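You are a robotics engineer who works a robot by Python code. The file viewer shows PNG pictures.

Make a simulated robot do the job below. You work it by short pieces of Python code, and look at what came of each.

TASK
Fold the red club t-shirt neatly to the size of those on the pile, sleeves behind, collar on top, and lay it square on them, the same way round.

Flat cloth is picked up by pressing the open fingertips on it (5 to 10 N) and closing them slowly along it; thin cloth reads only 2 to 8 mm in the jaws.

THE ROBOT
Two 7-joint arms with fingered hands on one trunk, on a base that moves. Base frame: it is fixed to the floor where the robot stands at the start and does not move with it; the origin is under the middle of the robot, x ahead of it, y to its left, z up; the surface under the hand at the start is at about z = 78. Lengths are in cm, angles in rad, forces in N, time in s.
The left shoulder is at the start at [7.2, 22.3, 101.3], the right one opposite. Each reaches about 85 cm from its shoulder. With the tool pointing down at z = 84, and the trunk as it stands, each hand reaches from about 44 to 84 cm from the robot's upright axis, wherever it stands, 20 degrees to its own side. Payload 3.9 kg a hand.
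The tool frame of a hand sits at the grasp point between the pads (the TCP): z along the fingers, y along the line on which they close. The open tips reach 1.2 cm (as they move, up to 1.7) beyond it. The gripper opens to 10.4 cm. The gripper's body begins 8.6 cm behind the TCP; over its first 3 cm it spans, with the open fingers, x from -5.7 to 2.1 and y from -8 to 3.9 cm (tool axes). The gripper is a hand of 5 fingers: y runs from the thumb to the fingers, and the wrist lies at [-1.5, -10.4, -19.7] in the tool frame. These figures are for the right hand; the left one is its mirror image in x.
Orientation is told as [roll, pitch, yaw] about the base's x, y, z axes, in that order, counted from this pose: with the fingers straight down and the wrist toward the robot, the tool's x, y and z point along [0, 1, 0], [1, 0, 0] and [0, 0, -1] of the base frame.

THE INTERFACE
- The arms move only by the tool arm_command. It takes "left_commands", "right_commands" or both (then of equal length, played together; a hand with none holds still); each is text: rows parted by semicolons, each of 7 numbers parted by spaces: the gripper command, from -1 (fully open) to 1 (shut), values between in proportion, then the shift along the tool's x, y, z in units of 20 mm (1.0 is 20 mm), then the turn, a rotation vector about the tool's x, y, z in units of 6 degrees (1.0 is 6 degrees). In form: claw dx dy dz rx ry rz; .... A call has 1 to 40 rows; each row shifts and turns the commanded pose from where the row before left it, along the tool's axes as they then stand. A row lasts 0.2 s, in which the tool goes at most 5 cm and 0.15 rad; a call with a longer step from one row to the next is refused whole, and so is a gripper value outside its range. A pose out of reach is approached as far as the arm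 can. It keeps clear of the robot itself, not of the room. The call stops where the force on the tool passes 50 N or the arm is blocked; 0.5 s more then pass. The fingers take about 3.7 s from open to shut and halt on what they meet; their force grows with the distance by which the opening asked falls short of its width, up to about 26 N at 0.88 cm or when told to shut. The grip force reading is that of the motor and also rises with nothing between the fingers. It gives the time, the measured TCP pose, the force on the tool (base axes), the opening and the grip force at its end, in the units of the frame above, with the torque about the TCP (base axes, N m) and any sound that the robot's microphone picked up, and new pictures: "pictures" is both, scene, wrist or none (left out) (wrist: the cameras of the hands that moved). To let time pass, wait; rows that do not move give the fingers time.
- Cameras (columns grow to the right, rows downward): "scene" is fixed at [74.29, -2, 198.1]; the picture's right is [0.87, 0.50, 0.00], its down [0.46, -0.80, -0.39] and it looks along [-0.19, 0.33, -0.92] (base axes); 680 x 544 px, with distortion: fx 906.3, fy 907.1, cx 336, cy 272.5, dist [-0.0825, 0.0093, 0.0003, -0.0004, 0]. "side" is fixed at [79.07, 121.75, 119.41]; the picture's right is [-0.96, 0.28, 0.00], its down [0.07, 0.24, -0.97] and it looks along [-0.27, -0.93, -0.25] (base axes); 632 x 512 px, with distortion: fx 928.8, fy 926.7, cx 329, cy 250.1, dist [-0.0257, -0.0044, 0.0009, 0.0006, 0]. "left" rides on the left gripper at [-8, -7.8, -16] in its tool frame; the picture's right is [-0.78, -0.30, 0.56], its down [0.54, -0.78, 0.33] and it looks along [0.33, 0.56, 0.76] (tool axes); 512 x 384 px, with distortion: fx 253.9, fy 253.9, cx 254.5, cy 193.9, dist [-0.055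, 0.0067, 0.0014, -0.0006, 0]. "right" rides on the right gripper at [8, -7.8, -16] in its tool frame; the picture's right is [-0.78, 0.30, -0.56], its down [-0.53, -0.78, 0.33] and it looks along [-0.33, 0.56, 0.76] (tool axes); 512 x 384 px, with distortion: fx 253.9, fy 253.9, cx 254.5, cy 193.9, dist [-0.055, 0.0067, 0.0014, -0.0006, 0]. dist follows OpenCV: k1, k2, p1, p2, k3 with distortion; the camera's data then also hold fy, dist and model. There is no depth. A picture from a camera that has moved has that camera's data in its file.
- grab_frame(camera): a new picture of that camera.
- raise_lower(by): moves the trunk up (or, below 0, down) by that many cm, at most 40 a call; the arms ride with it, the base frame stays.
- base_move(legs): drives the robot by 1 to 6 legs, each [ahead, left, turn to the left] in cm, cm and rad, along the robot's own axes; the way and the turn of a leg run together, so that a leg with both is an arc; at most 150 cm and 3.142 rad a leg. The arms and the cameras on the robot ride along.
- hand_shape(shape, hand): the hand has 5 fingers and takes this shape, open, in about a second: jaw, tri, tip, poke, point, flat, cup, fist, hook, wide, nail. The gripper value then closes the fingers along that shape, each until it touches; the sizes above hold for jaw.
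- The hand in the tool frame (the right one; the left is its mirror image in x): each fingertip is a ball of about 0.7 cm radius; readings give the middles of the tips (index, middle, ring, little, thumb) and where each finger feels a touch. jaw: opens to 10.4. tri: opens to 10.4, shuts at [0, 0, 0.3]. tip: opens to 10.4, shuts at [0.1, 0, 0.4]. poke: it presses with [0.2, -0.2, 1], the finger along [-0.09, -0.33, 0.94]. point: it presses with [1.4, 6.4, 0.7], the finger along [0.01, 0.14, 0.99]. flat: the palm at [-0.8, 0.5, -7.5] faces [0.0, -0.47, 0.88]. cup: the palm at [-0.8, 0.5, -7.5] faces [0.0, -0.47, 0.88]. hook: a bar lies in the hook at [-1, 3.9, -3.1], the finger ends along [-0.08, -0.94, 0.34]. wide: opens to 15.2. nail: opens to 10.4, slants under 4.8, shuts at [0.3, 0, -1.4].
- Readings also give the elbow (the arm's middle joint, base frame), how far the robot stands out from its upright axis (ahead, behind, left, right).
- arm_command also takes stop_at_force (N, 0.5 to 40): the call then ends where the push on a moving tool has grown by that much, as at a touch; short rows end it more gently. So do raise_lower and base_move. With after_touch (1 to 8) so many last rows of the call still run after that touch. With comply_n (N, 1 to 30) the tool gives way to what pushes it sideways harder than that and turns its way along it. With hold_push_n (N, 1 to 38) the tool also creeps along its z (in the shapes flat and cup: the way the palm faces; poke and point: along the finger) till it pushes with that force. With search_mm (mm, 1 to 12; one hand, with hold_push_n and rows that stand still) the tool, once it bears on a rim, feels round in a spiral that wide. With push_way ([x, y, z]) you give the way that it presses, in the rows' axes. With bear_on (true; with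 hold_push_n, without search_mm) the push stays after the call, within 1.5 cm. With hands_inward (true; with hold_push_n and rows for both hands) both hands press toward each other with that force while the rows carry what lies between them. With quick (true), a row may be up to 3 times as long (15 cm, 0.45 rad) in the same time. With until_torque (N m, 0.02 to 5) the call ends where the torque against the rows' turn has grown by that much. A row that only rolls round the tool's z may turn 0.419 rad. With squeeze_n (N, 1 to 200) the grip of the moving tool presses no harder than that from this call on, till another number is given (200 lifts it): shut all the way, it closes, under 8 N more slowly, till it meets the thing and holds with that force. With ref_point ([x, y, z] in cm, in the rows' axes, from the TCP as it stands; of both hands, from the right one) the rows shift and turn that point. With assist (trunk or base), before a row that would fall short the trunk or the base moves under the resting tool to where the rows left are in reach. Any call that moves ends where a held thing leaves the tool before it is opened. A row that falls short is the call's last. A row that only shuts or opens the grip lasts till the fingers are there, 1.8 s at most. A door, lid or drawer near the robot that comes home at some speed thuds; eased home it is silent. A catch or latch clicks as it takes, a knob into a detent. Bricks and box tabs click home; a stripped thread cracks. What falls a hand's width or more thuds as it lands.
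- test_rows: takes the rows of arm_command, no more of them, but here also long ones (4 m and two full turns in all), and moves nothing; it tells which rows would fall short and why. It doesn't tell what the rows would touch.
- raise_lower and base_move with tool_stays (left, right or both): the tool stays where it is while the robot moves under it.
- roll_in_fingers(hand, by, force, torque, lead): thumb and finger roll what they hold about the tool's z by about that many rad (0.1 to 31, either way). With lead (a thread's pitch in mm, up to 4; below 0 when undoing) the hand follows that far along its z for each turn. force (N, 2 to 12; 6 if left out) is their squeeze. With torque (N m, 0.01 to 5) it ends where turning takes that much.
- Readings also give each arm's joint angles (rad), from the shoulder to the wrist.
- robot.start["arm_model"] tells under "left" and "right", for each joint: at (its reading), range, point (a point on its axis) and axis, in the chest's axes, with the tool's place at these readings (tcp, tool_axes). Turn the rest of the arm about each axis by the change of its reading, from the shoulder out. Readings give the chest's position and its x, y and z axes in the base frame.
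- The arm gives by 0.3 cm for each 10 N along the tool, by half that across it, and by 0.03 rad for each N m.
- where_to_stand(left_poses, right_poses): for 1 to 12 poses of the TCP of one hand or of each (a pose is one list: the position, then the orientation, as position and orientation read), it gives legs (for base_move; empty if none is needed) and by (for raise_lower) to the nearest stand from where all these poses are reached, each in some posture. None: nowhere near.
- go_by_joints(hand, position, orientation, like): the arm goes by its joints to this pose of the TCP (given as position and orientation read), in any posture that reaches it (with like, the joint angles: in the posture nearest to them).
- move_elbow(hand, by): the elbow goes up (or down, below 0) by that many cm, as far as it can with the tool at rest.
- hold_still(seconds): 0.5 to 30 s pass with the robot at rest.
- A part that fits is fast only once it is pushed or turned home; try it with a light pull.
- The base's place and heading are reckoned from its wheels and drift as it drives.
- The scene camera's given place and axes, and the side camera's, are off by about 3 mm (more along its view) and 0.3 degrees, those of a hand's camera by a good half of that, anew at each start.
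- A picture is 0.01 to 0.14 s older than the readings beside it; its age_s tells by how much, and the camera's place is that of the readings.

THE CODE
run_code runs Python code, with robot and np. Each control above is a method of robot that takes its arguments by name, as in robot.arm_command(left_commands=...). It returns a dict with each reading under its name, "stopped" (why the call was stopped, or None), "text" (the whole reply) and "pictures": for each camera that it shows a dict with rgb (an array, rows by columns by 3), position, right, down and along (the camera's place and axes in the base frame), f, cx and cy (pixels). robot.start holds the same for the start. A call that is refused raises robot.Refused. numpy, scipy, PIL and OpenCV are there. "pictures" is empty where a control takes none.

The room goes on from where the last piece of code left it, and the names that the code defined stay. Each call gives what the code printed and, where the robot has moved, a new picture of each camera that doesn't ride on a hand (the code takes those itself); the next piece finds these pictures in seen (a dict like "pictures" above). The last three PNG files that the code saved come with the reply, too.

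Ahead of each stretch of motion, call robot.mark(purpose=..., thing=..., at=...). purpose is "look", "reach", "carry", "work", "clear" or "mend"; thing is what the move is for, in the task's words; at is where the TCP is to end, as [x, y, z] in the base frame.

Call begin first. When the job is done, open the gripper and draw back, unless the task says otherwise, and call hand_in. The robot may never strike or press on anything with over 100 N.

Request:
begin()

```text
The code runs in /workdir/runs/start0.
clock: 0.0
left_position: [36.39, 34.32, 107.74]
left_orientation: [0.0, 0.002, 0.0]
left_ft_force: [0.0, 0.0, 0.0]
left_wrist_torque: [0.0, 0.0, 0.0]
left_width: 10.36
left_gripper_force: 0.1
left_shape: jaw
left_fingertips: [[-0.62, 5.77, 0.27], [1.08, 5.91, 0.47], [2.74, 5.91, -0.04], [4.33, 5.68, -1.88], [0.03, -5.91, 0.14]]
left_joint angles: [0.576, 1.958, 0.417, 2.101, 1.943, -1.473, 0.648]
left_elbow: [4.4, 52.3, 114.3]
right_position: [43.37, 5.19, 102.2]
right_orientation: [-0.002, 0.002, 0.0]
right_ft_force: [0.0, 0.0, 0.0]
right_wrist_torque: [0.0, 0.0, 0.0]
right_width: 10.37
right_gripper_force: 0.1
right_shape: jaw
right_fingertips: [[0.65, 5.77, 0.29], [-1.12, 5.87, 0.41], [-2.81, 5.97, -0.01], [-4.3, 5.7, -1.91], [0.11, -5.92, 0.19]]
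right_joint angles: [2.334, 0.19, -1.428, 1.822, -1.639, 1.714, -1.52]
right_elbow: [35.0, -26.5, 118.4]
trunk travel left (down, up): [-14.2, 24.9]
robot x, y, heading: [-0.19, -0.3, 0.002]
stands out: [51.0, 44.0, 60.0, 32.0]
chest position: [3.44, 0.19, 102.13]
chest axes: [[0.9756, -0.0004, -0.2194], [0.0, 1.0, -0.0019], [0.2194, 0.0018, 0.9756]]
at 0 s; pictures: scene, side
```

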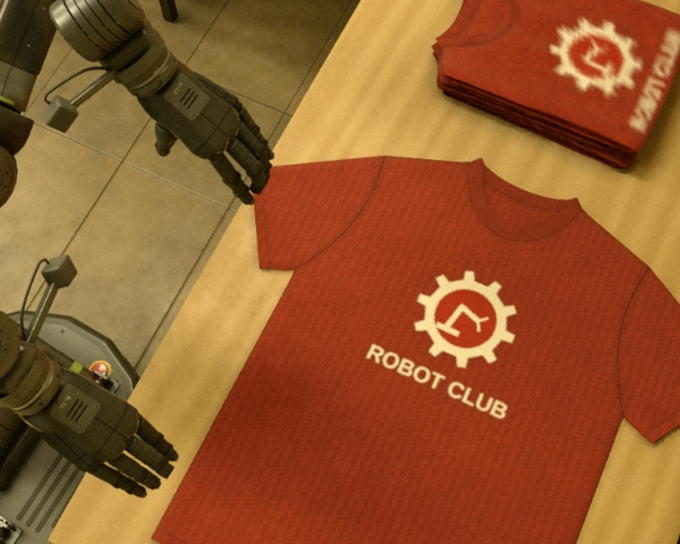

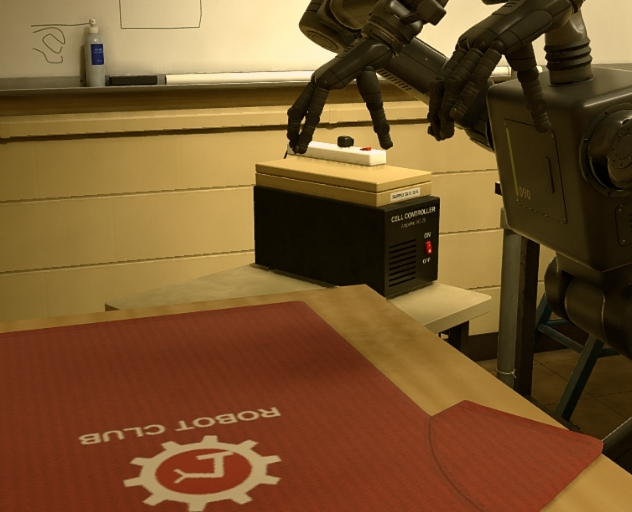

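```python
import numpy as np, cv2, json
from PIL import Image
print(robot.start.keys())
P={}
for c in ['scene','side','left','right']:
    r=robot.grab_frame(camera=c)
    print(r.keys())
    p=r['pictures'][c]
    P[c]=p
    print({k:(v if k!='rgb' else v.shape) for k,v in p.items()})
def save(p,name,s=2):
    im=Image.fromarray(p['rgb'] if isinstance(p,dict) else p)
    im.resize((int(im.width*s),int(im.height*s)),Image.LANCZOS).save(name)
save(P['scene'],'scene.png');save(P['left'],'left.png');save(P['right'],'right.png')
print(robot.start['arm_model'])
```

```text
dict_keys(['stopped', 'text', 'clock', 'left_position', 'left_orientation', 'left_ft_force', 'left_wrist_torque', 'left_width', 'left_gripper_force', 'left_shape', 'left_fingertips', 'left_joint angles', 'left_elbow', 'right_position', 'right_orientation', 'right_ft_force', 'right_wrist_torque', 'right_width', 'right_gripper_force', 'right_shape', 'right_fingertips', 'right_joint angles', 'right_elbow', 'trunk travel left (down, up)', 'robot x, y, heading', 'stands out', 'chest position', 'chest axes', 'pictures', 'arm_model'])
dict_keys(['stopped', 'text', 'taken', 'pictures'])
{'position': array([ 74.29,  -2.  , 198.1 ]), 'right': array([0.8684, 0.4959, 0.    ]), 'down': array([ 0.4576, -0.8013, -0.3853]), 'along': array([-0.1911,  0.3346, -0.9228]), 'f': 906.3, 'cx': 336.0, 'cy': 272.5, 'fy': 907.1, 'dist': array([-0.0825,  0.0093,  0.0003, -0.0004,  0.    ]), 'model': 'radial', 'age_s': 0.061, 'rgb': (544, 680, 3)}
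dict_keys(['stopped', 'text', 'taken', 'pictures'])
{'position': array([ 79.07, 121.75, 119.41]), 'right': array([-0.9605,  0.2782,  0.    ]), 'down': array([ 0.0705,  0.2434, -0.9674]), 'along': array([-0.2691, -0.9292, -0.2534]), 'f': 928.8, 'cx': 329.0, 'cy': 250.1, 'fy': 926.7, 'dist': array([-0.0257, -0.0044,  0.0009,  0.0006,  0.    ]), 'model': 'radial', 'age_s': 0.08, 'rgb': (512, 632, 3)}
dict_keys(['stopped', 'text', 'taken', 'pictures'])
{'position': array([ 28.69,  26.37, 123.84]), 'right': array([-0.2972, -0.7765, -0.5556]), 'down': array([-0.7765,  0.5351, -0.3325]), 'along': array([ 0.5555,  0.3327, -0.7621]), 'f': 253.9, 'cx': 254.5, 'cy': 193.9, 'fy': 253.9, 'dist': array([-0.055 ,  0.0067,  0.0014, -0.0006,  0.    ]), 'model': 'radial', 'age_s': 0.025, 'rgb': (384, 512, 3)}
dict_keys(['stopped', 'text', 'taken', 'pictures'])
{'position': array([ 35.61,  13.29, 118.29]), 'right': array([ 0.2961, -0.7754,  0.5577]), 'down': array([-0.7771, -0.5351, -0.3313]), 'along': array([ 0.5554, -0.3353, -0.761 ]), 'f': 253.9, 'cx': 254.5, 'cy': 193.9, 'fy': 253.9, 'dist': array([-0.055 ,  0.0067,  0.0014, -0.0006,  0.    ]), 'model': 'radial', 'age_s': 0.053, 'rgb': (384, 512, 3)}
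{'left': {'at': [0.57544, 1.95896, 0.41783, 2.10103, 1.94325, -1.47253, 0.64682], 'range': [[-1.15192, 2.96706], [-0.40143, 2.56563], [-2.56563, 2.56563], [0.03491, 2.51327], [-2.86234, 2.86234], [-2.00713, 2.00713], [-3.00197, 3.00197]], 'point': [[3.87, 15.16, 0.07], [3.87, 22.12, 0.08], [1.84, 31.21, 3.22], [-1.78, 52.11, 12.16], [4.13, 47.73, 18.76], [16.24, 35.36, 29.86], [20.43, 35.37, 26.3]], 'axis': [[0.0004, -1.0, -0.0018], [0.8384, -0.0007, 0.5451], [0.2067, -0.925, -0.319], [0.8012, 0.3471, -0.4874], [-0.589, 0.6014, -0.5399], [-0.39, -0.7966, -0.4618], [-0.7622, -0.0021, 0.6474]], 'slides': [False, False, False, False, False, False, False], 'tcp': [30.75, 33.92, 12.9], 'tool_axes': [[-0.0001, 1.0, 0.0031], [0.9757, -0.0006, 0.2191], [0.2191, 0.0031, -0.9757]]}, 'right': {'at': [2.33368, 0.18937, -1.42803, 1.8223, -1.63886, 1.71391, -1.52053], 'range': [[-1.15192, 2.96706], [-0.40143, 2.56563], [-2.56563, 2.56563], [0.03491, 2.51327], [-2.86234, 2.86234], [-2.00713, 2.00713], [-3.00197, 3.00197]], 'point': [[3.88, -15.54, 0.02], [3.89, -22.49, 0.0], [10.86, -24.35, 6.68], [27.19, -26.75, 22.72], [27.21, -17.07, 24.7], [24.29, 3.25, 25.88], [28.48, 3.26, 22.32]], 'axis': [[0.0004, -1.0, -0.0018], [0.6918, 0.0016, -0.722], [0.7092, -0.1893, 0.6791], [-0.7041, -0.1413, 0.6959], [-0.1419, 0.9882, 0.0571], [-0.6463, -0.0488, -0.7616], [0.7624, 0.0025, -0.6471]], 'slides': [False, False, False, False, False, False, False], 'tcp': [38.81, 4.81, 8.93], 'tool_axes': [[-0.001, 1.0, 0.0027], [0.9756, 0.0004, 0.2194], [0.2194, 0.0029, -0.9756]]}}
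at 0 s; pictures: scene.png, left.png, right.png
```

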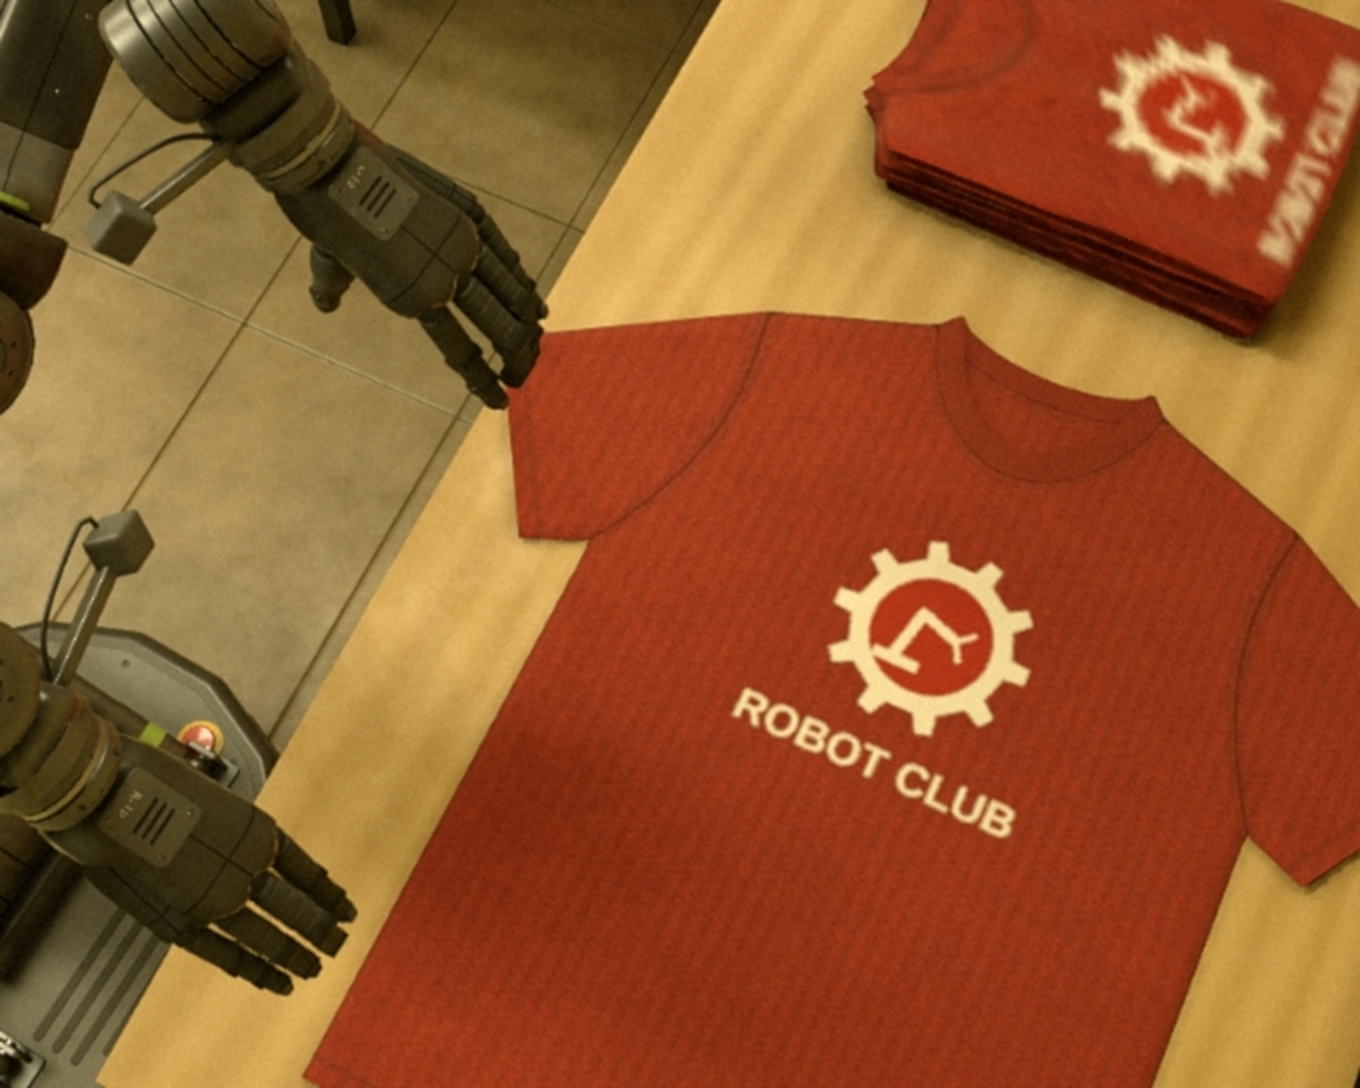

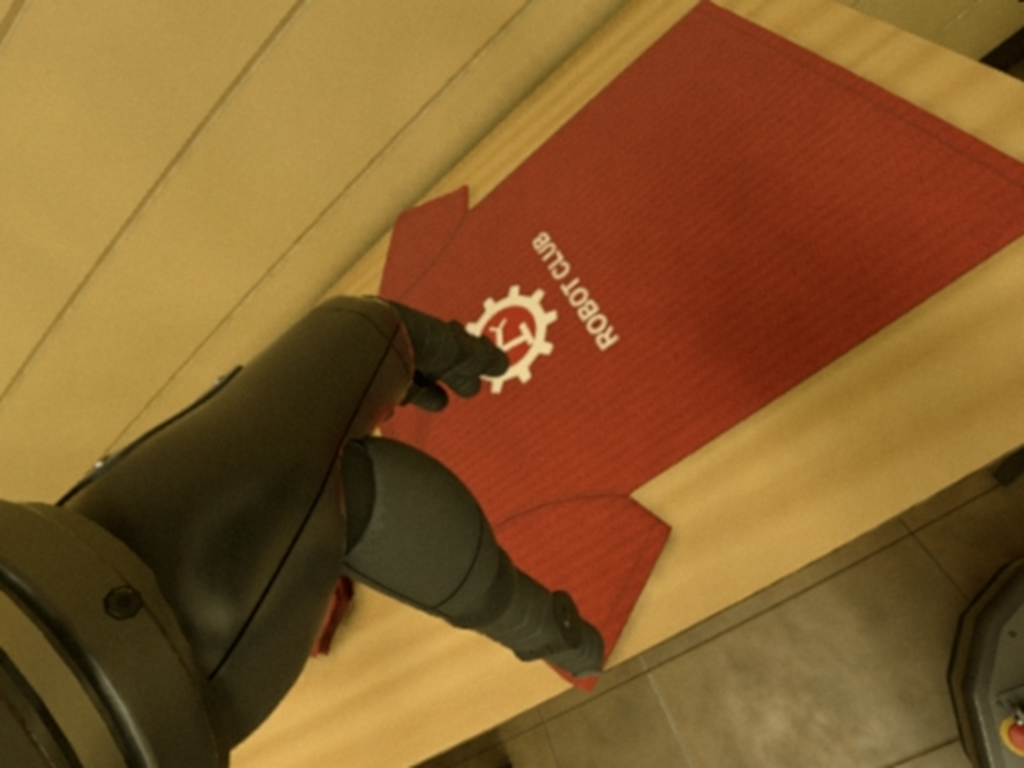

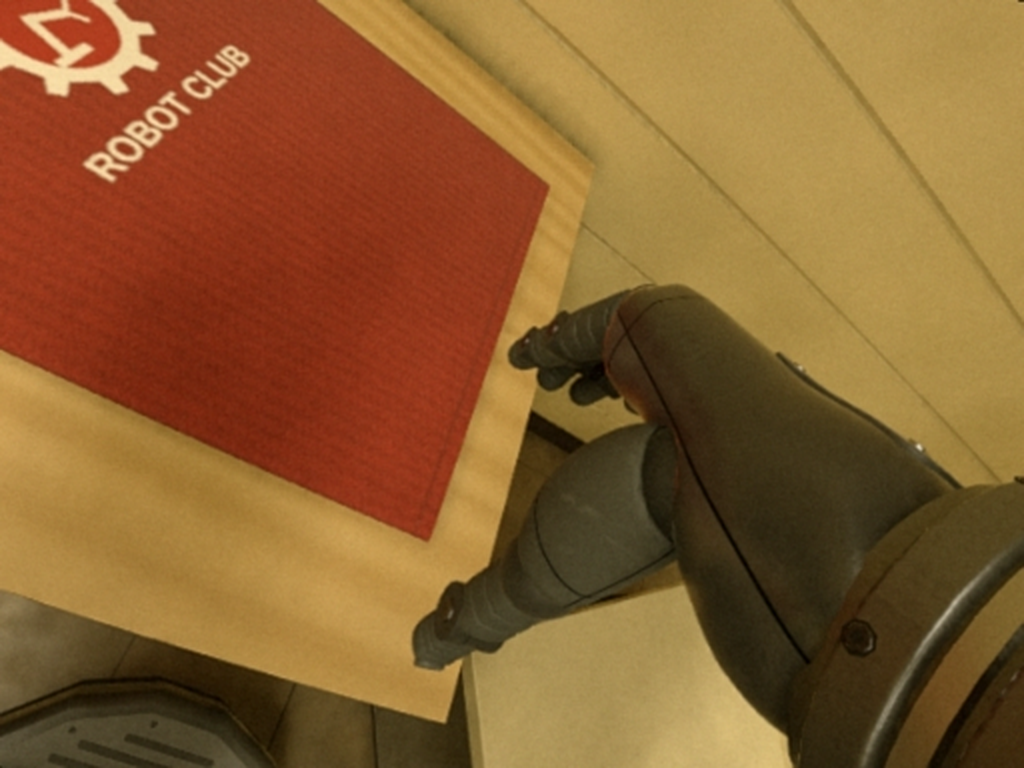

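```python
def cam(p):
    K=np.array([[p['f'],0,p['cx']],[0,p['fy'],p['cy']],[0,0,1]])
    R=np.array([p['right'],p['down'],p['along']])
    return K,np.array(p['dist']),R,np.array(p['position'])
def proj(p,X):
    K,d,R,C=cam(p)
    X=np.asarray(X,float).reshape(-1,3)
    Xc=(X-C)@R.T
    x=Xc[:,0]/Xc[:,2];y=Xc[:,1]/Xc[:,2]
    r2=x*x+y*y
    k1,k2,p1,p2,k3=d
    rad=1+k1*r2+k2*r2*r2+k3*r2**3
    xd=x*rad+2*p1*x*y+p2*(r2+2*x*x); yd=y*rad+p1*(r2+2*y*y)+2*p2*x*y
    uv=np.stack([K[0,0]*xd+K[0,2],K[1,1]*yd+K[1,2]],1)
    uv[(Xc[:,2]<=0)|(r2>3.5)]=-1e4
    return uv
def ray(p,uv):
    K,d,R,C=cam(p)
    n=cv2.undistortPoints(np.array(uv,float).reshape(-1,1,2),K,d).reshape(-1,2)
    D=np.c_[n,np.ones(len(n))]@R
    return C,D/np.linalg.norm(D,axis=1)[:,None]
def back(p,uv,z=78):
    C,D=ray(p,uv)
    t=(z-C[2])/D[:,2]
    return C+D*t[:,None]
def tri(obs):
    A=np.zeros((3,3));b=np.zeros(3);L=[]
    for p,uv in obs:
        C,D=ray(p,uv);D=D[0];M=np.eye(3)-np.outer(D,D);A+=M;b+=M@C;L.append((C,M))
    X=np.linalg.solve(A,b)
    return X,[np.linalg.norm(M@(X-C)) for C,M in L]
def top(p,z=78,xr=(20,125),yr=(-35,95),s=8,name=None,grid=10):
    # picture: up = +x, left = +y
    xs=np.arange(xr[1],xr[0],-1/s);ys=np.arange(yr[1],yr[0],-1/s)
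    Y,X=np.meshgrid(ys,xs)
    uv=proj(p,np.stack([X.ravel(),Y.ravel(),np.full(X.size,z)],1)).astype(np.float32)
    im=cv2.remap(p['rgb'],uv[:,0].reshape(X.shape),uv[:,1].reshape(X.shape),cv2.INTER_CUBIC)
    im=np.ascontiguousarray(im)
    if grid:
        ov=im.copy()
        for x in range(int(np.ceil(xr[0]/grid))*grid,int(xr[1])+1,grid):
            v=int(round((xr[1]-x)*s));cv2.line(ov,(0,v),(im.shape[1],v),(255,255,255),1)
        for y in range(int(np.ceil(yr[0]/grid))*grid,int(yr[1])+1,grid):
            u=int(round((yr[1]-y)*s));cv2.line(ov,(u,0),(u,im.shape[0]),(255,255,255),1)
        im=cv2.addWeighted(im,0.75,ov,0.25,0)
        for x in range(int(np.ceil(xr[0]/grid))*grid,int(xr[1])+1,grid):
            v=int(round((xr[1]-x)*s));cv2.putText(im,str(x),(2,v-2),0,0.45,(0,255,255),1)
        for y in range(int(np.ceil(yr[0]/grid))*grid,int(yr[1])+1,grid):
            u=int(round((yr[1]-y)*s));cv2.putText(im,str(y),(u+2,12),0,0.45,(0,255,255),1)
    if name: Image.fromarray(im).save(name)
    return im
top(P['scene'],name='t1.png');top(P['left'],name='t2.png');top(P['right'],name='t3.png')
print(tri([(P['scene'],(152,538)),(P['right'],(214.5,270)),(P['side'],(302,301))]))
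print(tri([(P['scene'],(259.5,268)),(P['left'],(335.5,263)),(P['side'],(465,401))]))
```

```text
(array([47.20312876, -2.47334246, 78.19864703]), [np.float64(0.03821477760949272), np.float64(0.021178750304704348), np.float64(0.037907459237171676)])
(array([39.44139138, 36.62714301, 78.22171942]), [np.float64(0.12430825269765995), np.float64(0.18986774106353824), np.float64(0.2906408931270599)])
at 0 s; pictures: t1.png, t2.png, t3.png
```

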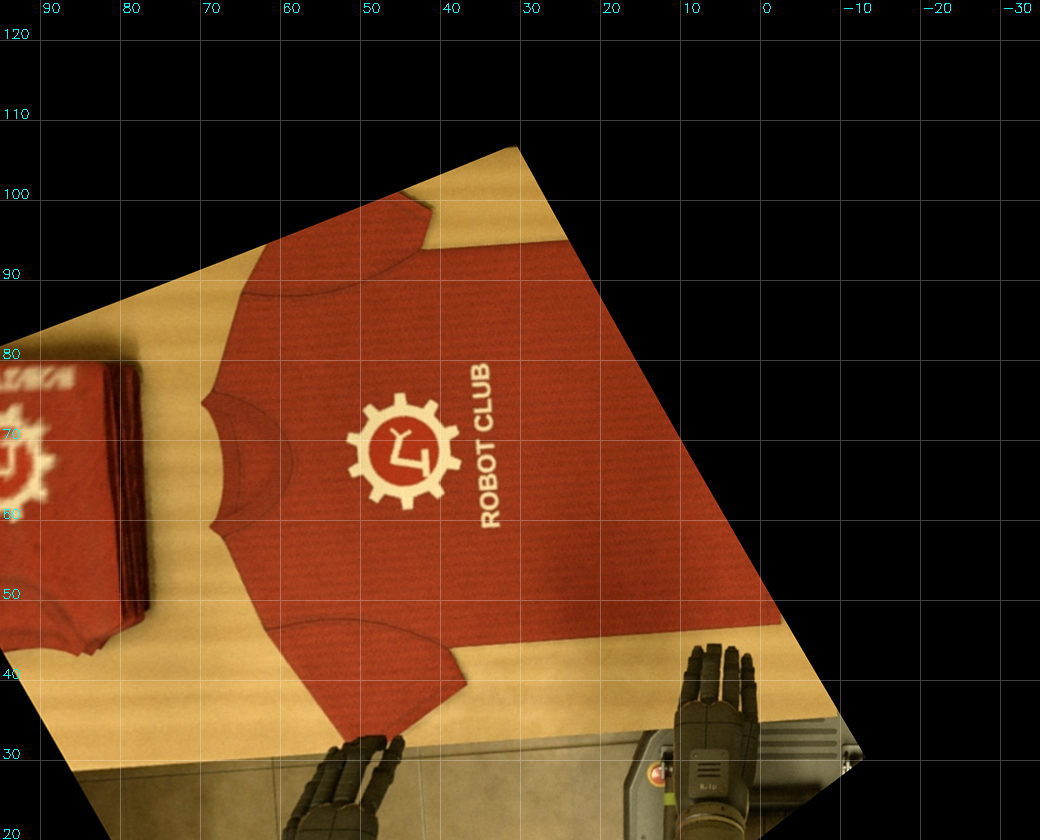

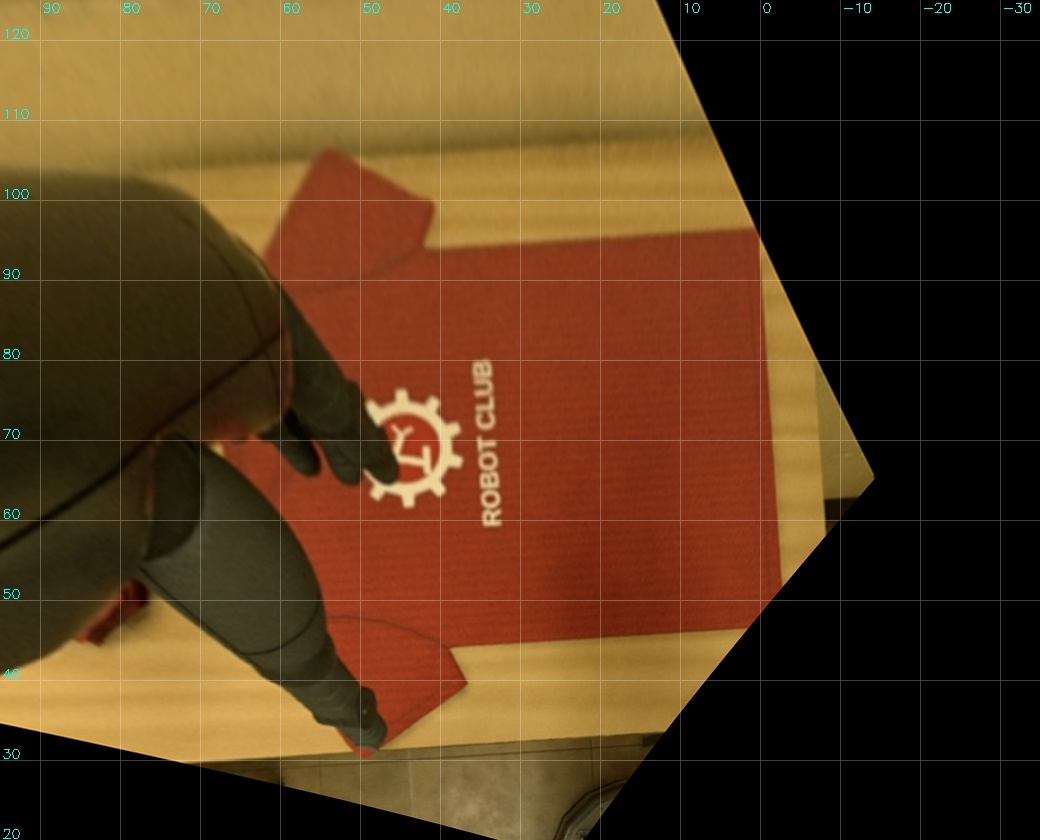

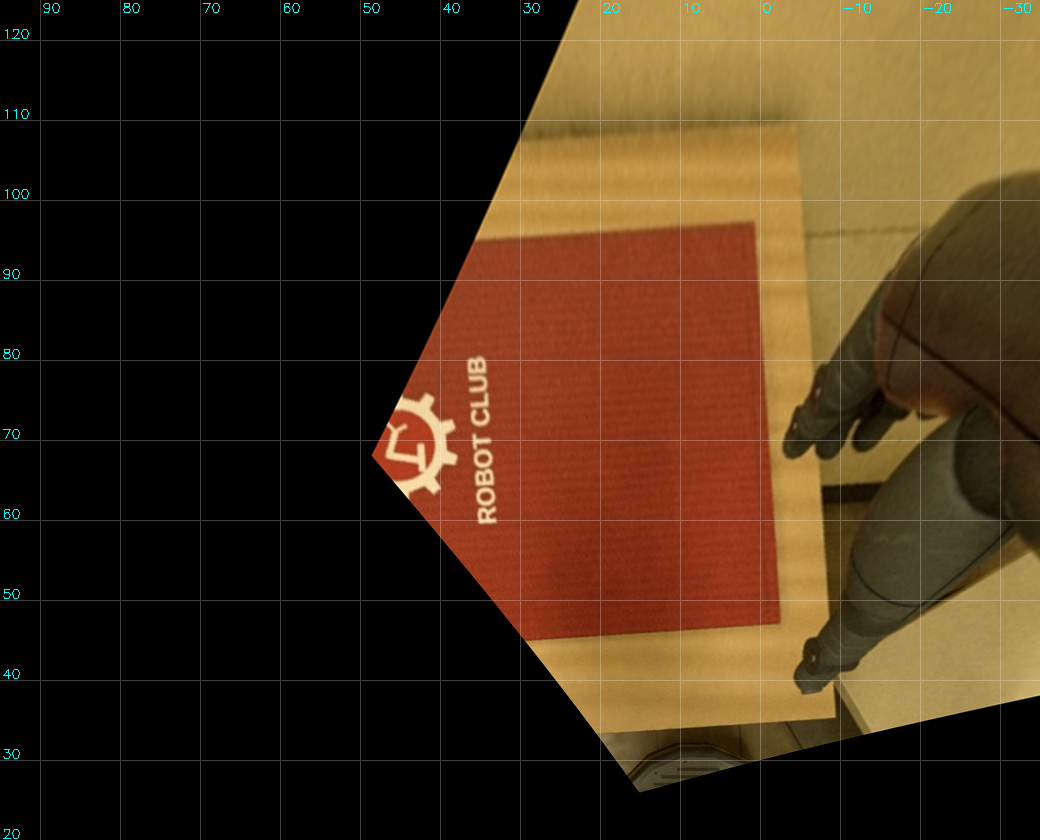

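```python
def avg(c,n=6):
    ps=[robot.grab_frame(camera=c)['pictures'][c] for i in range(n)]
    p=dict(ps[0]);p['rgb']=np.mean([q['rgb'].astype(float) for q in ps],0).round().astype(np.uint8);return p
def crop(p,box,name,s=4,gain=1.0):
    a=np.clip(p['rgb'].astype(float)*gain,0,255).astype(np.uint8)
    im=Image.fromarray(a).crop(box);im.resize((im.width*s,im.height*s),Image.BICUBIC).save(name)
S0=avg('scene');Sd0=avg('side');L0=avg('left');R0=avg('right')
crop(S0,(410,0,680,260),'a.png',4,1.3)
crop(Sd0,(230,270,632,512),'b.png',3,1.4)
top(S0,z=84.2,xr=(38,88),yr=(68,108),s=20,name='c.png',grid=5)
```

```text
at 0 s; pictures: a.png, b.png, c.png
```

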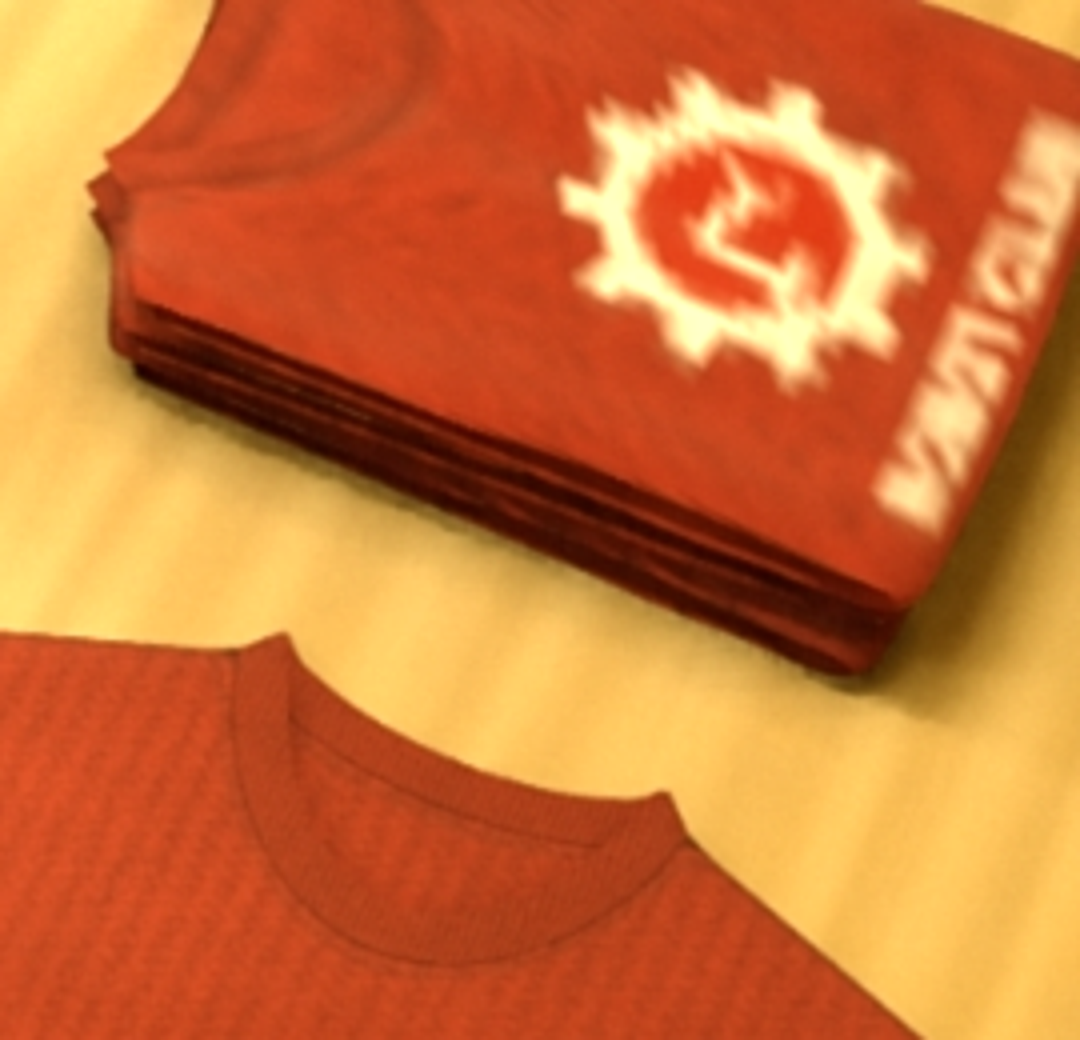

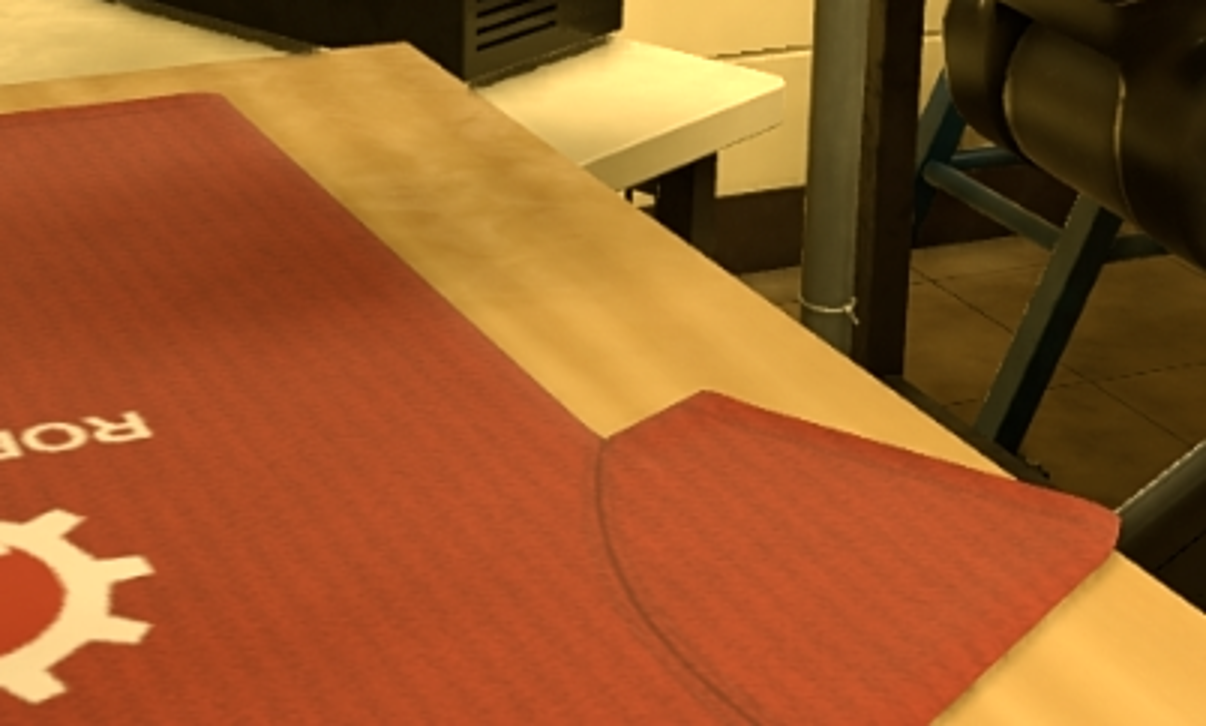

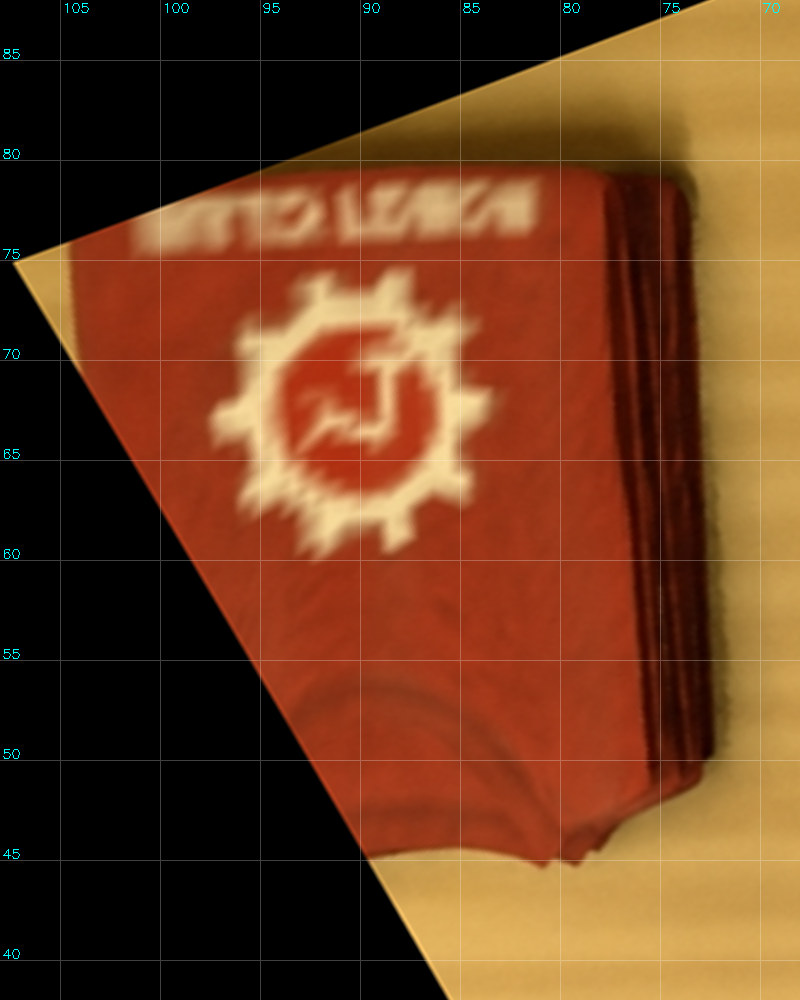

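```python
from scipy.spatial.transform import Rotation as Rot, Slerp
RB=np.array([[0,1,0],[1,0,0],[0,0,-1.]]).T
def Rof(o): return Rot.from_euler('xyz',o).as_matrix()@RB
def Oof(R): return Rot.from_matrix(R@RB.T).as_euler('xyz')
ST={'r':robot.start}
def pose(h): r=ST['r'];return np.array(r[h+'_position'],float),np.array(r[h+'_orientation'],float)
def rows_from(p0,o0,path):
    # path: list of (pos, orient, grip), one per row
    p=np.array(p0,float);R=Rof(o0);out=[]
    for q,o,g in path:
        Rn=Rof(o);d=R.T@(np.array(q,float)-p)/2.0
        w=Rot.from_matrix(R.T@Rn).as_rotvec()/np.radians(6)
        out.append(' '.join(['%.3f'%g]+['%.4f'%x for x in np.r_[d,w]]))
        p=np.array(q,float);R=Rn
    return '; '.join(out)
def seg(a,b,n,ease=False):
    (p0,o0,g0),(p1,o1,g1)=a,b
    sl=Slerp([0,1],Rot.from_matrix([Rof(o0),Rof(o1)]));out=[]
    for i in range(1,n+1):
        t=i/n
        if ease: t=0.5-0.5*np.cos(np.pi*t)
        out.append((np.array(p0)*(1-t)+np.array(p1)*t,Oof(sl(t).as_matrix()),g0*(1-t)+g1*t))
    return out
def show(r):
    ST['r']=r
    print('t',r['clock'],'stopped:',r['stopped'])
    for h in ['left','right']:
        print(h,r[h+'_position'],r[h+'_orientation'],'F',r[h+'_ft_force'],'w',r[h+'_width'],'gf',r[h+'_gripper_force'])
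def kw_rows(L=None,R=None):
    kw={}
    if L is not None: kw['left_commands']=rows_from(*pose('left'),L)
    if R is not None: kw['right_commands']=rows_from(*pose('right'),R)
    return kw
def go(L=None,R=None,**k):
    r=robot.arm_command(**kw_rows(L,R),**k);show(r);return r
def test(L=None,R=None):
    r=robot.test_rows(**kw_rows(L,R));print(r['text']);return r
# shirt frame
pts={'hemN':(152,538),'armN':(294.5,269.5),'armF':(623.5,417.5),'colN':(481.5,158),'colF':(577,198),'shN':(385,156),'shF':(648,267),'txtR':(366,357),'txtB':(505,420)}
W={k:back(S0,v,78.2)[0] for k,v in pts.items()}
W['hemF']=back(R0,(274.5,93),78.2)[0]
TH=0.072
U=np.array([np.cos(TH),np.sin(TH),0]);V=np.array([-np.sin(TH),np.cos(TH),0]);Z=np.array([0,0,1.])
O=np.array([72.05,-0.75,0])
def uv(X): X=np.asarray(X,float)-O;return np.round(np.stack([X@U,X@V,X@Z],-1),2)
def xyz(u,v,z): return O+u*U+v*V+z*Z
for k,v in W.items(): print(k,v.round(1),uv(v))
print('robot',uv([-0.19,-0.3,0]))
# reach test in the robot's own frame
for pit in [0,-0.4]:
  wp=[(58.5,85,0),(58.5,79,0),(56,105,pit/2),(52,130,pit),(78,103,pit),(54,80,pit)]
  test([([x,30,z],[0,p,0],-1) for x,z,p in wp],[([x,-30,z],[0,p,0],-1) for x,z,p in wp])
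```

```text
hemN [47.2 -2.5 78.2] [-24.87   0.08  78.2 ]
armN [44.1 38.9 78.2] [-25.07  41.59  78.2 ]
armF [93.9 42.3 78.2] [24.92 41.4  78.2 ]
colN [59.3 68.8 78.2] [-7.7  70.28 78.2 ]
colF [74.8 69.8 78.2] [ 7.79 70.19 78.2 ]
shN [46.4 61.8 78.2] [-21.06  64.22  78.2 ]
shF [88.4 64.7 78.2] [20.99 64.11 78.2 ]
txtR [59.3 32.6 78.2] [-10.3   34.14  78.2 ]
txtB [79.9 34.1 78.2] [10.38 34.17 78.2 ]
hemF [96.8  0.8 78.2] [24.84 -0.26 78.2 ]
robot [-72.02   5.65   0.  ]
left hand would fall short: row 4, 5, 6 (row 4: joint 2 at its end (1 is at the shoulder); short by 2.0 cm and 0.0 rad; another posture of the arm reaches the last pose; with assist the robot looks for a place from which the rows are in reach)
right hand would fall short: row 5 (row 5: joint 7 at its end (1 is at the shoulder); short by 7.1 cm and 0.0 rad; another posture of the arm reaches the last pose; with assist the robot looks for a place from which the rows are in reach)
left fingertips at the last pose, as now bent (base frame): [[59.7, 29.3, 79.9], [59.8, 31.0, 79.8], [59.9, 32.7, 80.2], [59.6, 34.2, 82.1], [48.0, 29.9, 79.9]]
right fingertips at the last pose, as now bent (base frame): [[59.8, -29.5, 79.8], [59.9, -31.2, 79.7], [59.9, -32.9, 80.1], [59.6, -34.4, 82.0], [48.1, -30.1, 79.8]]
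every row is in reach
left fingertips at the last pose, as now bent (base frame): [[59.4, 29.3, 82.2], [59.5, 31.0, 82.1], [59.5, 32.7, 82.5], [58.5, 34.2, 84.1], [48.6, 29.9, 77.7]]
right fingertips at the last pose, as now bent (base frame): [[59.4, -29.5, 82.1], [59.5, -31.2, 82.0], [59.4, -32.9, 82.4], [58.5, -34.4, 84.0], [48.6, -30.1, 77.6]]
at 0 s; pictures: scene, side
```

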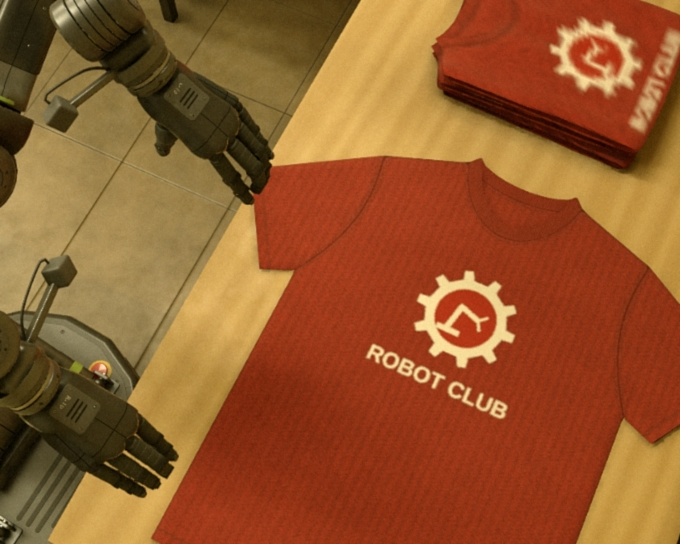

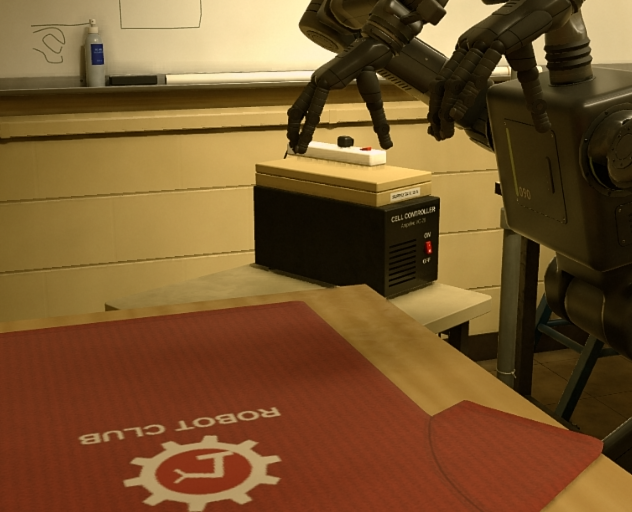

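```python
for uc in [-18,-10,-3]:
  for extra in [0,0.4]:
    yaw=TH-np.pi/2+extra
    c=xyz(uc,33.5,0);e=np.array([np.cos(TH+extra),np.sin(TH+extra),0])
    Lp=[list(c+10.5*e+Z*z)+[0,0,yaw] for z in (79,100,118)]
    Rp=[list(c-10.5*e+Z*z)+[0,0,yaw] for z in (79,100,118)]
    r=robot.where_to_stand(left_poses=Lp,right_poses=Rp);print(uc,extra,r['text'])
Lp=[[46,98.5,118,0,-0.2,0.08],[77,101,85,0,0,0.08]]
Rp=[[48,77.5,118,0,-0.2,0.08],[79,80,85,0,0,0.08]]
print(robot.where_to_stand(left_poses=Lp,right_poses=Rp)['text'])
# how close may the hands be side by side?
for d in [24,21,18]:
    print(d);test([([55,d/2,100],[0,0,0],0),([65,d/2,85],[0,0,0],0)],[([55,-d/2,100],[0,0,0],0),([65,-d/2,85],[0,0,0],0)])
```

```text
-18 0 legs: [[22.5, 30.0, 0.0]]
by: 10.0
-18 0.4 legs: [[15.0, 22.5, 0.0]]
by: 10.0
-10 0 legs: [[30.0, 30.0, 0.0]]
by: 20.0
-10 0.4 legs: [[22.5, 22.5, 0.0]]
by: 10.0
-3 0 legs: [[37.5, 30.0, 0.0]]
by: 20.0
-3 0.4 legs: [[30.0, 22.5, 0.0]]
by: 10.0
legs: [[22.5, 60.0, 0.0], [0.0, 0.0, 0.262]]
by: 0.0
24
left hand would fall short: row 2 (row 2: joint 1, 2 at its end (1 is at the shoulder); short by 4.5 cm and 0.0 rad; another posture of the arm reaches the last pose; with assist the robot looks for a place from which the rows are in reach)
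left fingertips at the last pose, as now bent (base frame): [[70.7, 11.3, 84.9], [70.8, 13.0, 84.8], [70.9, 14.7, 85.2], [70.6, 16.2, 87.1], [59.0, 11.9, 85.0]]
right fingertips at the last pose, as now bent (base frame): [[70.7, -11.5, 84.8], [70.8, -13.2, 84.7], [70.8, -14.9, 85.1], [70.6, -16.4, 87.0], [59.0, -12.1, 84.9]]
21
left hand would fall short: row 2 (row 2: joint 2 at its end (1 is at the shoulder); short by 11.3 cm and 0.0 rad; another posture of the arm reaches the last pose; with assist the robot looks for a place from which the rows are in reach)
left fingertips at the last pose, as now bent (base frame): [[70.7, 9.8, 84.9], [70.8, 11.5, 84.8], [70.9, 13.2, 85.2], [70.6, 14.7, 87.1], [59.0, 10.4, 85.0]]
right fingertips at the last pose, as now bent (base frame): [[70.7, -10.0, 84.8], [70.8, -11.7, 84.7], [70.8, -13.4, 85.1], [70.6, -14.9, 87.0], [59.0, -10.6, 84.9]]
18
left hand would fall short: row 1, 2 (row 1: joint 2 at its end (1 is at the shoulder); short by 0.9 cm and 0.0 rad; another posture of the arm reaches the last pose; with assist the robot looks for a place from which the rows are in reach)
left fingertips at the last pose, as now bent (base frame): [[70.7, 8.3, 84.9], [70.8, 10.0, 84.8], [70.9, 11.7, 85.2], [70.6, 13.2, 87.1], [59.0, 8.9, 85.0]]
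right fingertips at the last pose, as now bent (base frame): [[70.7, -8.5, 84.8], [70.8, -10.2, 84.7], [70.8, -11.9, 85.1], [70.6, -13.4, 87.0], [59.0, -9.1, 84.9]]
at 0 s; pictures: scene, side
```

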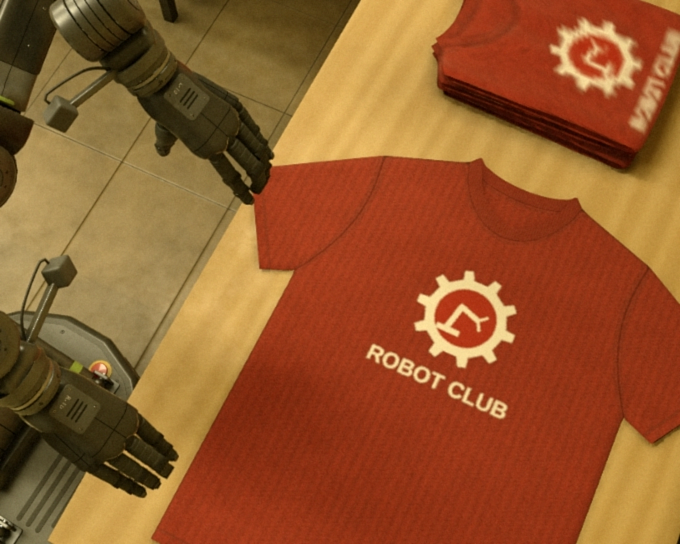

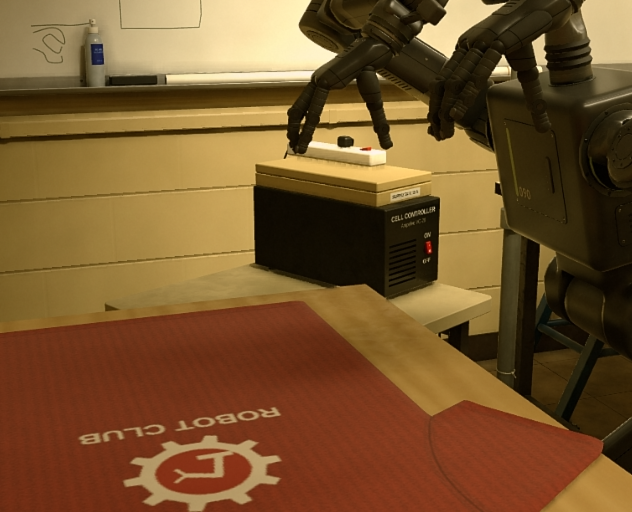

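```python
from scipy.optimize import least_squares
AM=robot.start['arm_model']
def fk(h,q):
    m=AM[h];R=np.eye(3);t=np.zeros(3);pts=[];axs=[]
    for i in range(7):
        a=np.array(m['axis'][i]);a=a/np.linalg.norm(a);p=np.array(m['point'][i])
        pts.append(R@p+t);axs.append(R@a)
        Ri=Rot.from_rotvec(a*(q[i]-m['at'][i])).as_matrix()
        t=R@(p-Ri@p)+t;R=R@Ri
    T=np.array(m['tool_axes']).T;u_,s_,v_=np.linalg.svd(T);T=u_@v_
    return R@np.array(m['tcp'])+t,R@T,np.array(pts),np.array(axs)
def chest_at(x,y,hd,dz=0,bow=0.2212):
    Rz=Rot.from_euler('z',hd).as_matrix()
    return np.array([x,y,0])+Rz@np.array([3.63,0.48,102.13+dz]),Rz@Rot.from_euler('y',bow).as_matrix()
def chest_now():
    r=ST['r'];return np.array(r['chest position']),np.array(r['chest axes']).T
def ik(h,p,o,ch,q0,wq=0.02,margin=0.05):
    c,Rc=ch;pt=Rc.T@(np.array(p)-c);Rt=Rc.T@Rof(o)
    rg=np.array(AM[h]['range']);lo=rg[:,0]+margin;hi=rg[:,1]-margin
    q=np.clip(np.array(q0,float),lo,hi);mid=(lo+hi)/2;half=(hi-lo)/2
    for it in range(60):
        a,R,pts,axs=fk(h,q)
        e=np.r_[(pt-a)/30,Rot.from_matrix(Rt@R.T).as_rotvec()]
        J=np.r_[np.cross(axs,a-pts).T/30,axs.T]
        Ji=J.T@np.linalg.inv(J@J.T+1e-3*np.eye(6))
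        dq=Ji@e+(np.eye(7)-Ji@J)@(-wq*((q-mid)/half)**5*(it<45))
        n=np.abs(dq).max()
        if n>0.3:dq*=0.3/n
        q=np.clip(q+dq,lo,hi)
    a,R,pts,axs=fk(h,q)
    return q,np.linalg.norm(pt-a),np.linalg.norm(Rot.from_matrix(Rt@R.T).as_rotvec()),(pts@Rc.T+c)
ch0=chest_at(0,0,0)
qR=np.array(AM['right']['at'])
q,e1,e2,pts=ik('right',[58.5,-30,85],[0,0,0],ch0,qR);print('R',q.round(2),e1,e2,pts[3].round(1))
rng=np.random.default_rng(0)
for h,sg in [('left',1),('right',-1)]:
  sols=[]
  for i in range(25):
    rg=np.array(AM[h]['range']);q0=rng.uniform(rg[:,0],rg[:,1])
    q,e1,e2,pts=ik(h,[58.5,30*sg,85],[0,0,0],ch0,q0,wq=0.2)
    if e1<0.3 and e2<0.02: sols.append(np.r_[q,pts[3]].round(2))
  for s in sorted(map(tuple,sols)): print(h,np.array(s))
```

```text
R [ 1.93  1.09 -1.64  1.82 -1.95  1.14 -2.32] 2.1628557899130955e-14 1.8401647214884076e-16 [ 24.2 -50.1 103.4]
left [ -0.63   2.23   0.7    1.83   1.37  -0.78   0.98  24.25  47.74 114.09]
left [ -0.62   2.24   0.68   1.83   1.38  -0.77   0.98  24.26  47.56 114.42]
left [ -0.58   2.27   0.61   1.83  -1.74   0.72  -2.15  24.31  46.87 115.61]
left [ -0.55   2.3    0.56   1.83  -1.72   0.68  -2.14  24.37  46.27 116.51]
left [ 1.34  0.97 -0.85  1.83  0.98 -1.45  0.67 25.67 48.86 93.95]
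left [ 1.68  1.07 -1.32  1.83 -2.03  1.26 -2.36 24.85 50.38 99.91]
left [  1.69   1.07  -1.33   1.83  -2.03   1.25  -2.35  24.83  50.4  100.08]
left [  1.79   1.08  -1.46   1.83  -2.     1.21  -2.33  24.68  50.52 101.56]
left [  1.99   1.08  -1.72   1.83  -1.94   1.11  -2.29  24.44  50.48 104.57]
left [  2.53  -0.35   2.48   1.83  -1.41  -0.71  -1.5   31.49  12.45 121.24]
left [  2.53  -0.35   2.48   1.83  -1.41  -0.71  -1.5   31.49  12.45 121.24]
right [ -0.63   2.22   0.7    1.82  -1.76   0.78  -2.19  23.94 -47.45 113.82]
right [ -0.62   2.22   0.69   1.82   1.38  -0.78   0.95  23.94 -47.39 113.94]
right [ -0.61   2.23   0.67   1.82   1.39  -0.76   0.96  23.96 -47.18 114.33]
right [ -0.58   2.25   0.63   1.82   1.4   -0.74   0.96  23.99 -46.83 114.95]
right [ -0.55   2.28   0.58   1.82  -1.72   0.7   -2.17  24.04 -46.27 115.86]
right [  1.08   0.76  -0.42   1.82   0.79  -1.67   0.47  27.01 -44.07  86.9 ]
right [  1.63   1.07  -1.26   1.82   1.11  -1.28   0.76  24.61 -49.88  99.12]
right [  1.78   1.09  -1.45   1.82   1.15  -1.21   0.79  24.38 -50.11 101.29]
right [  1.81   1.09  -1.48   1.82   1.15  -1.2    0.8   24.34 -50.13 101.68]
right [  2.52  -0.35   2.45   1.82  -1.41  -0.72  -1.5   31.67 -11.96 120.99]
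at 0 s; pictures: none, as the robot has not moved
```

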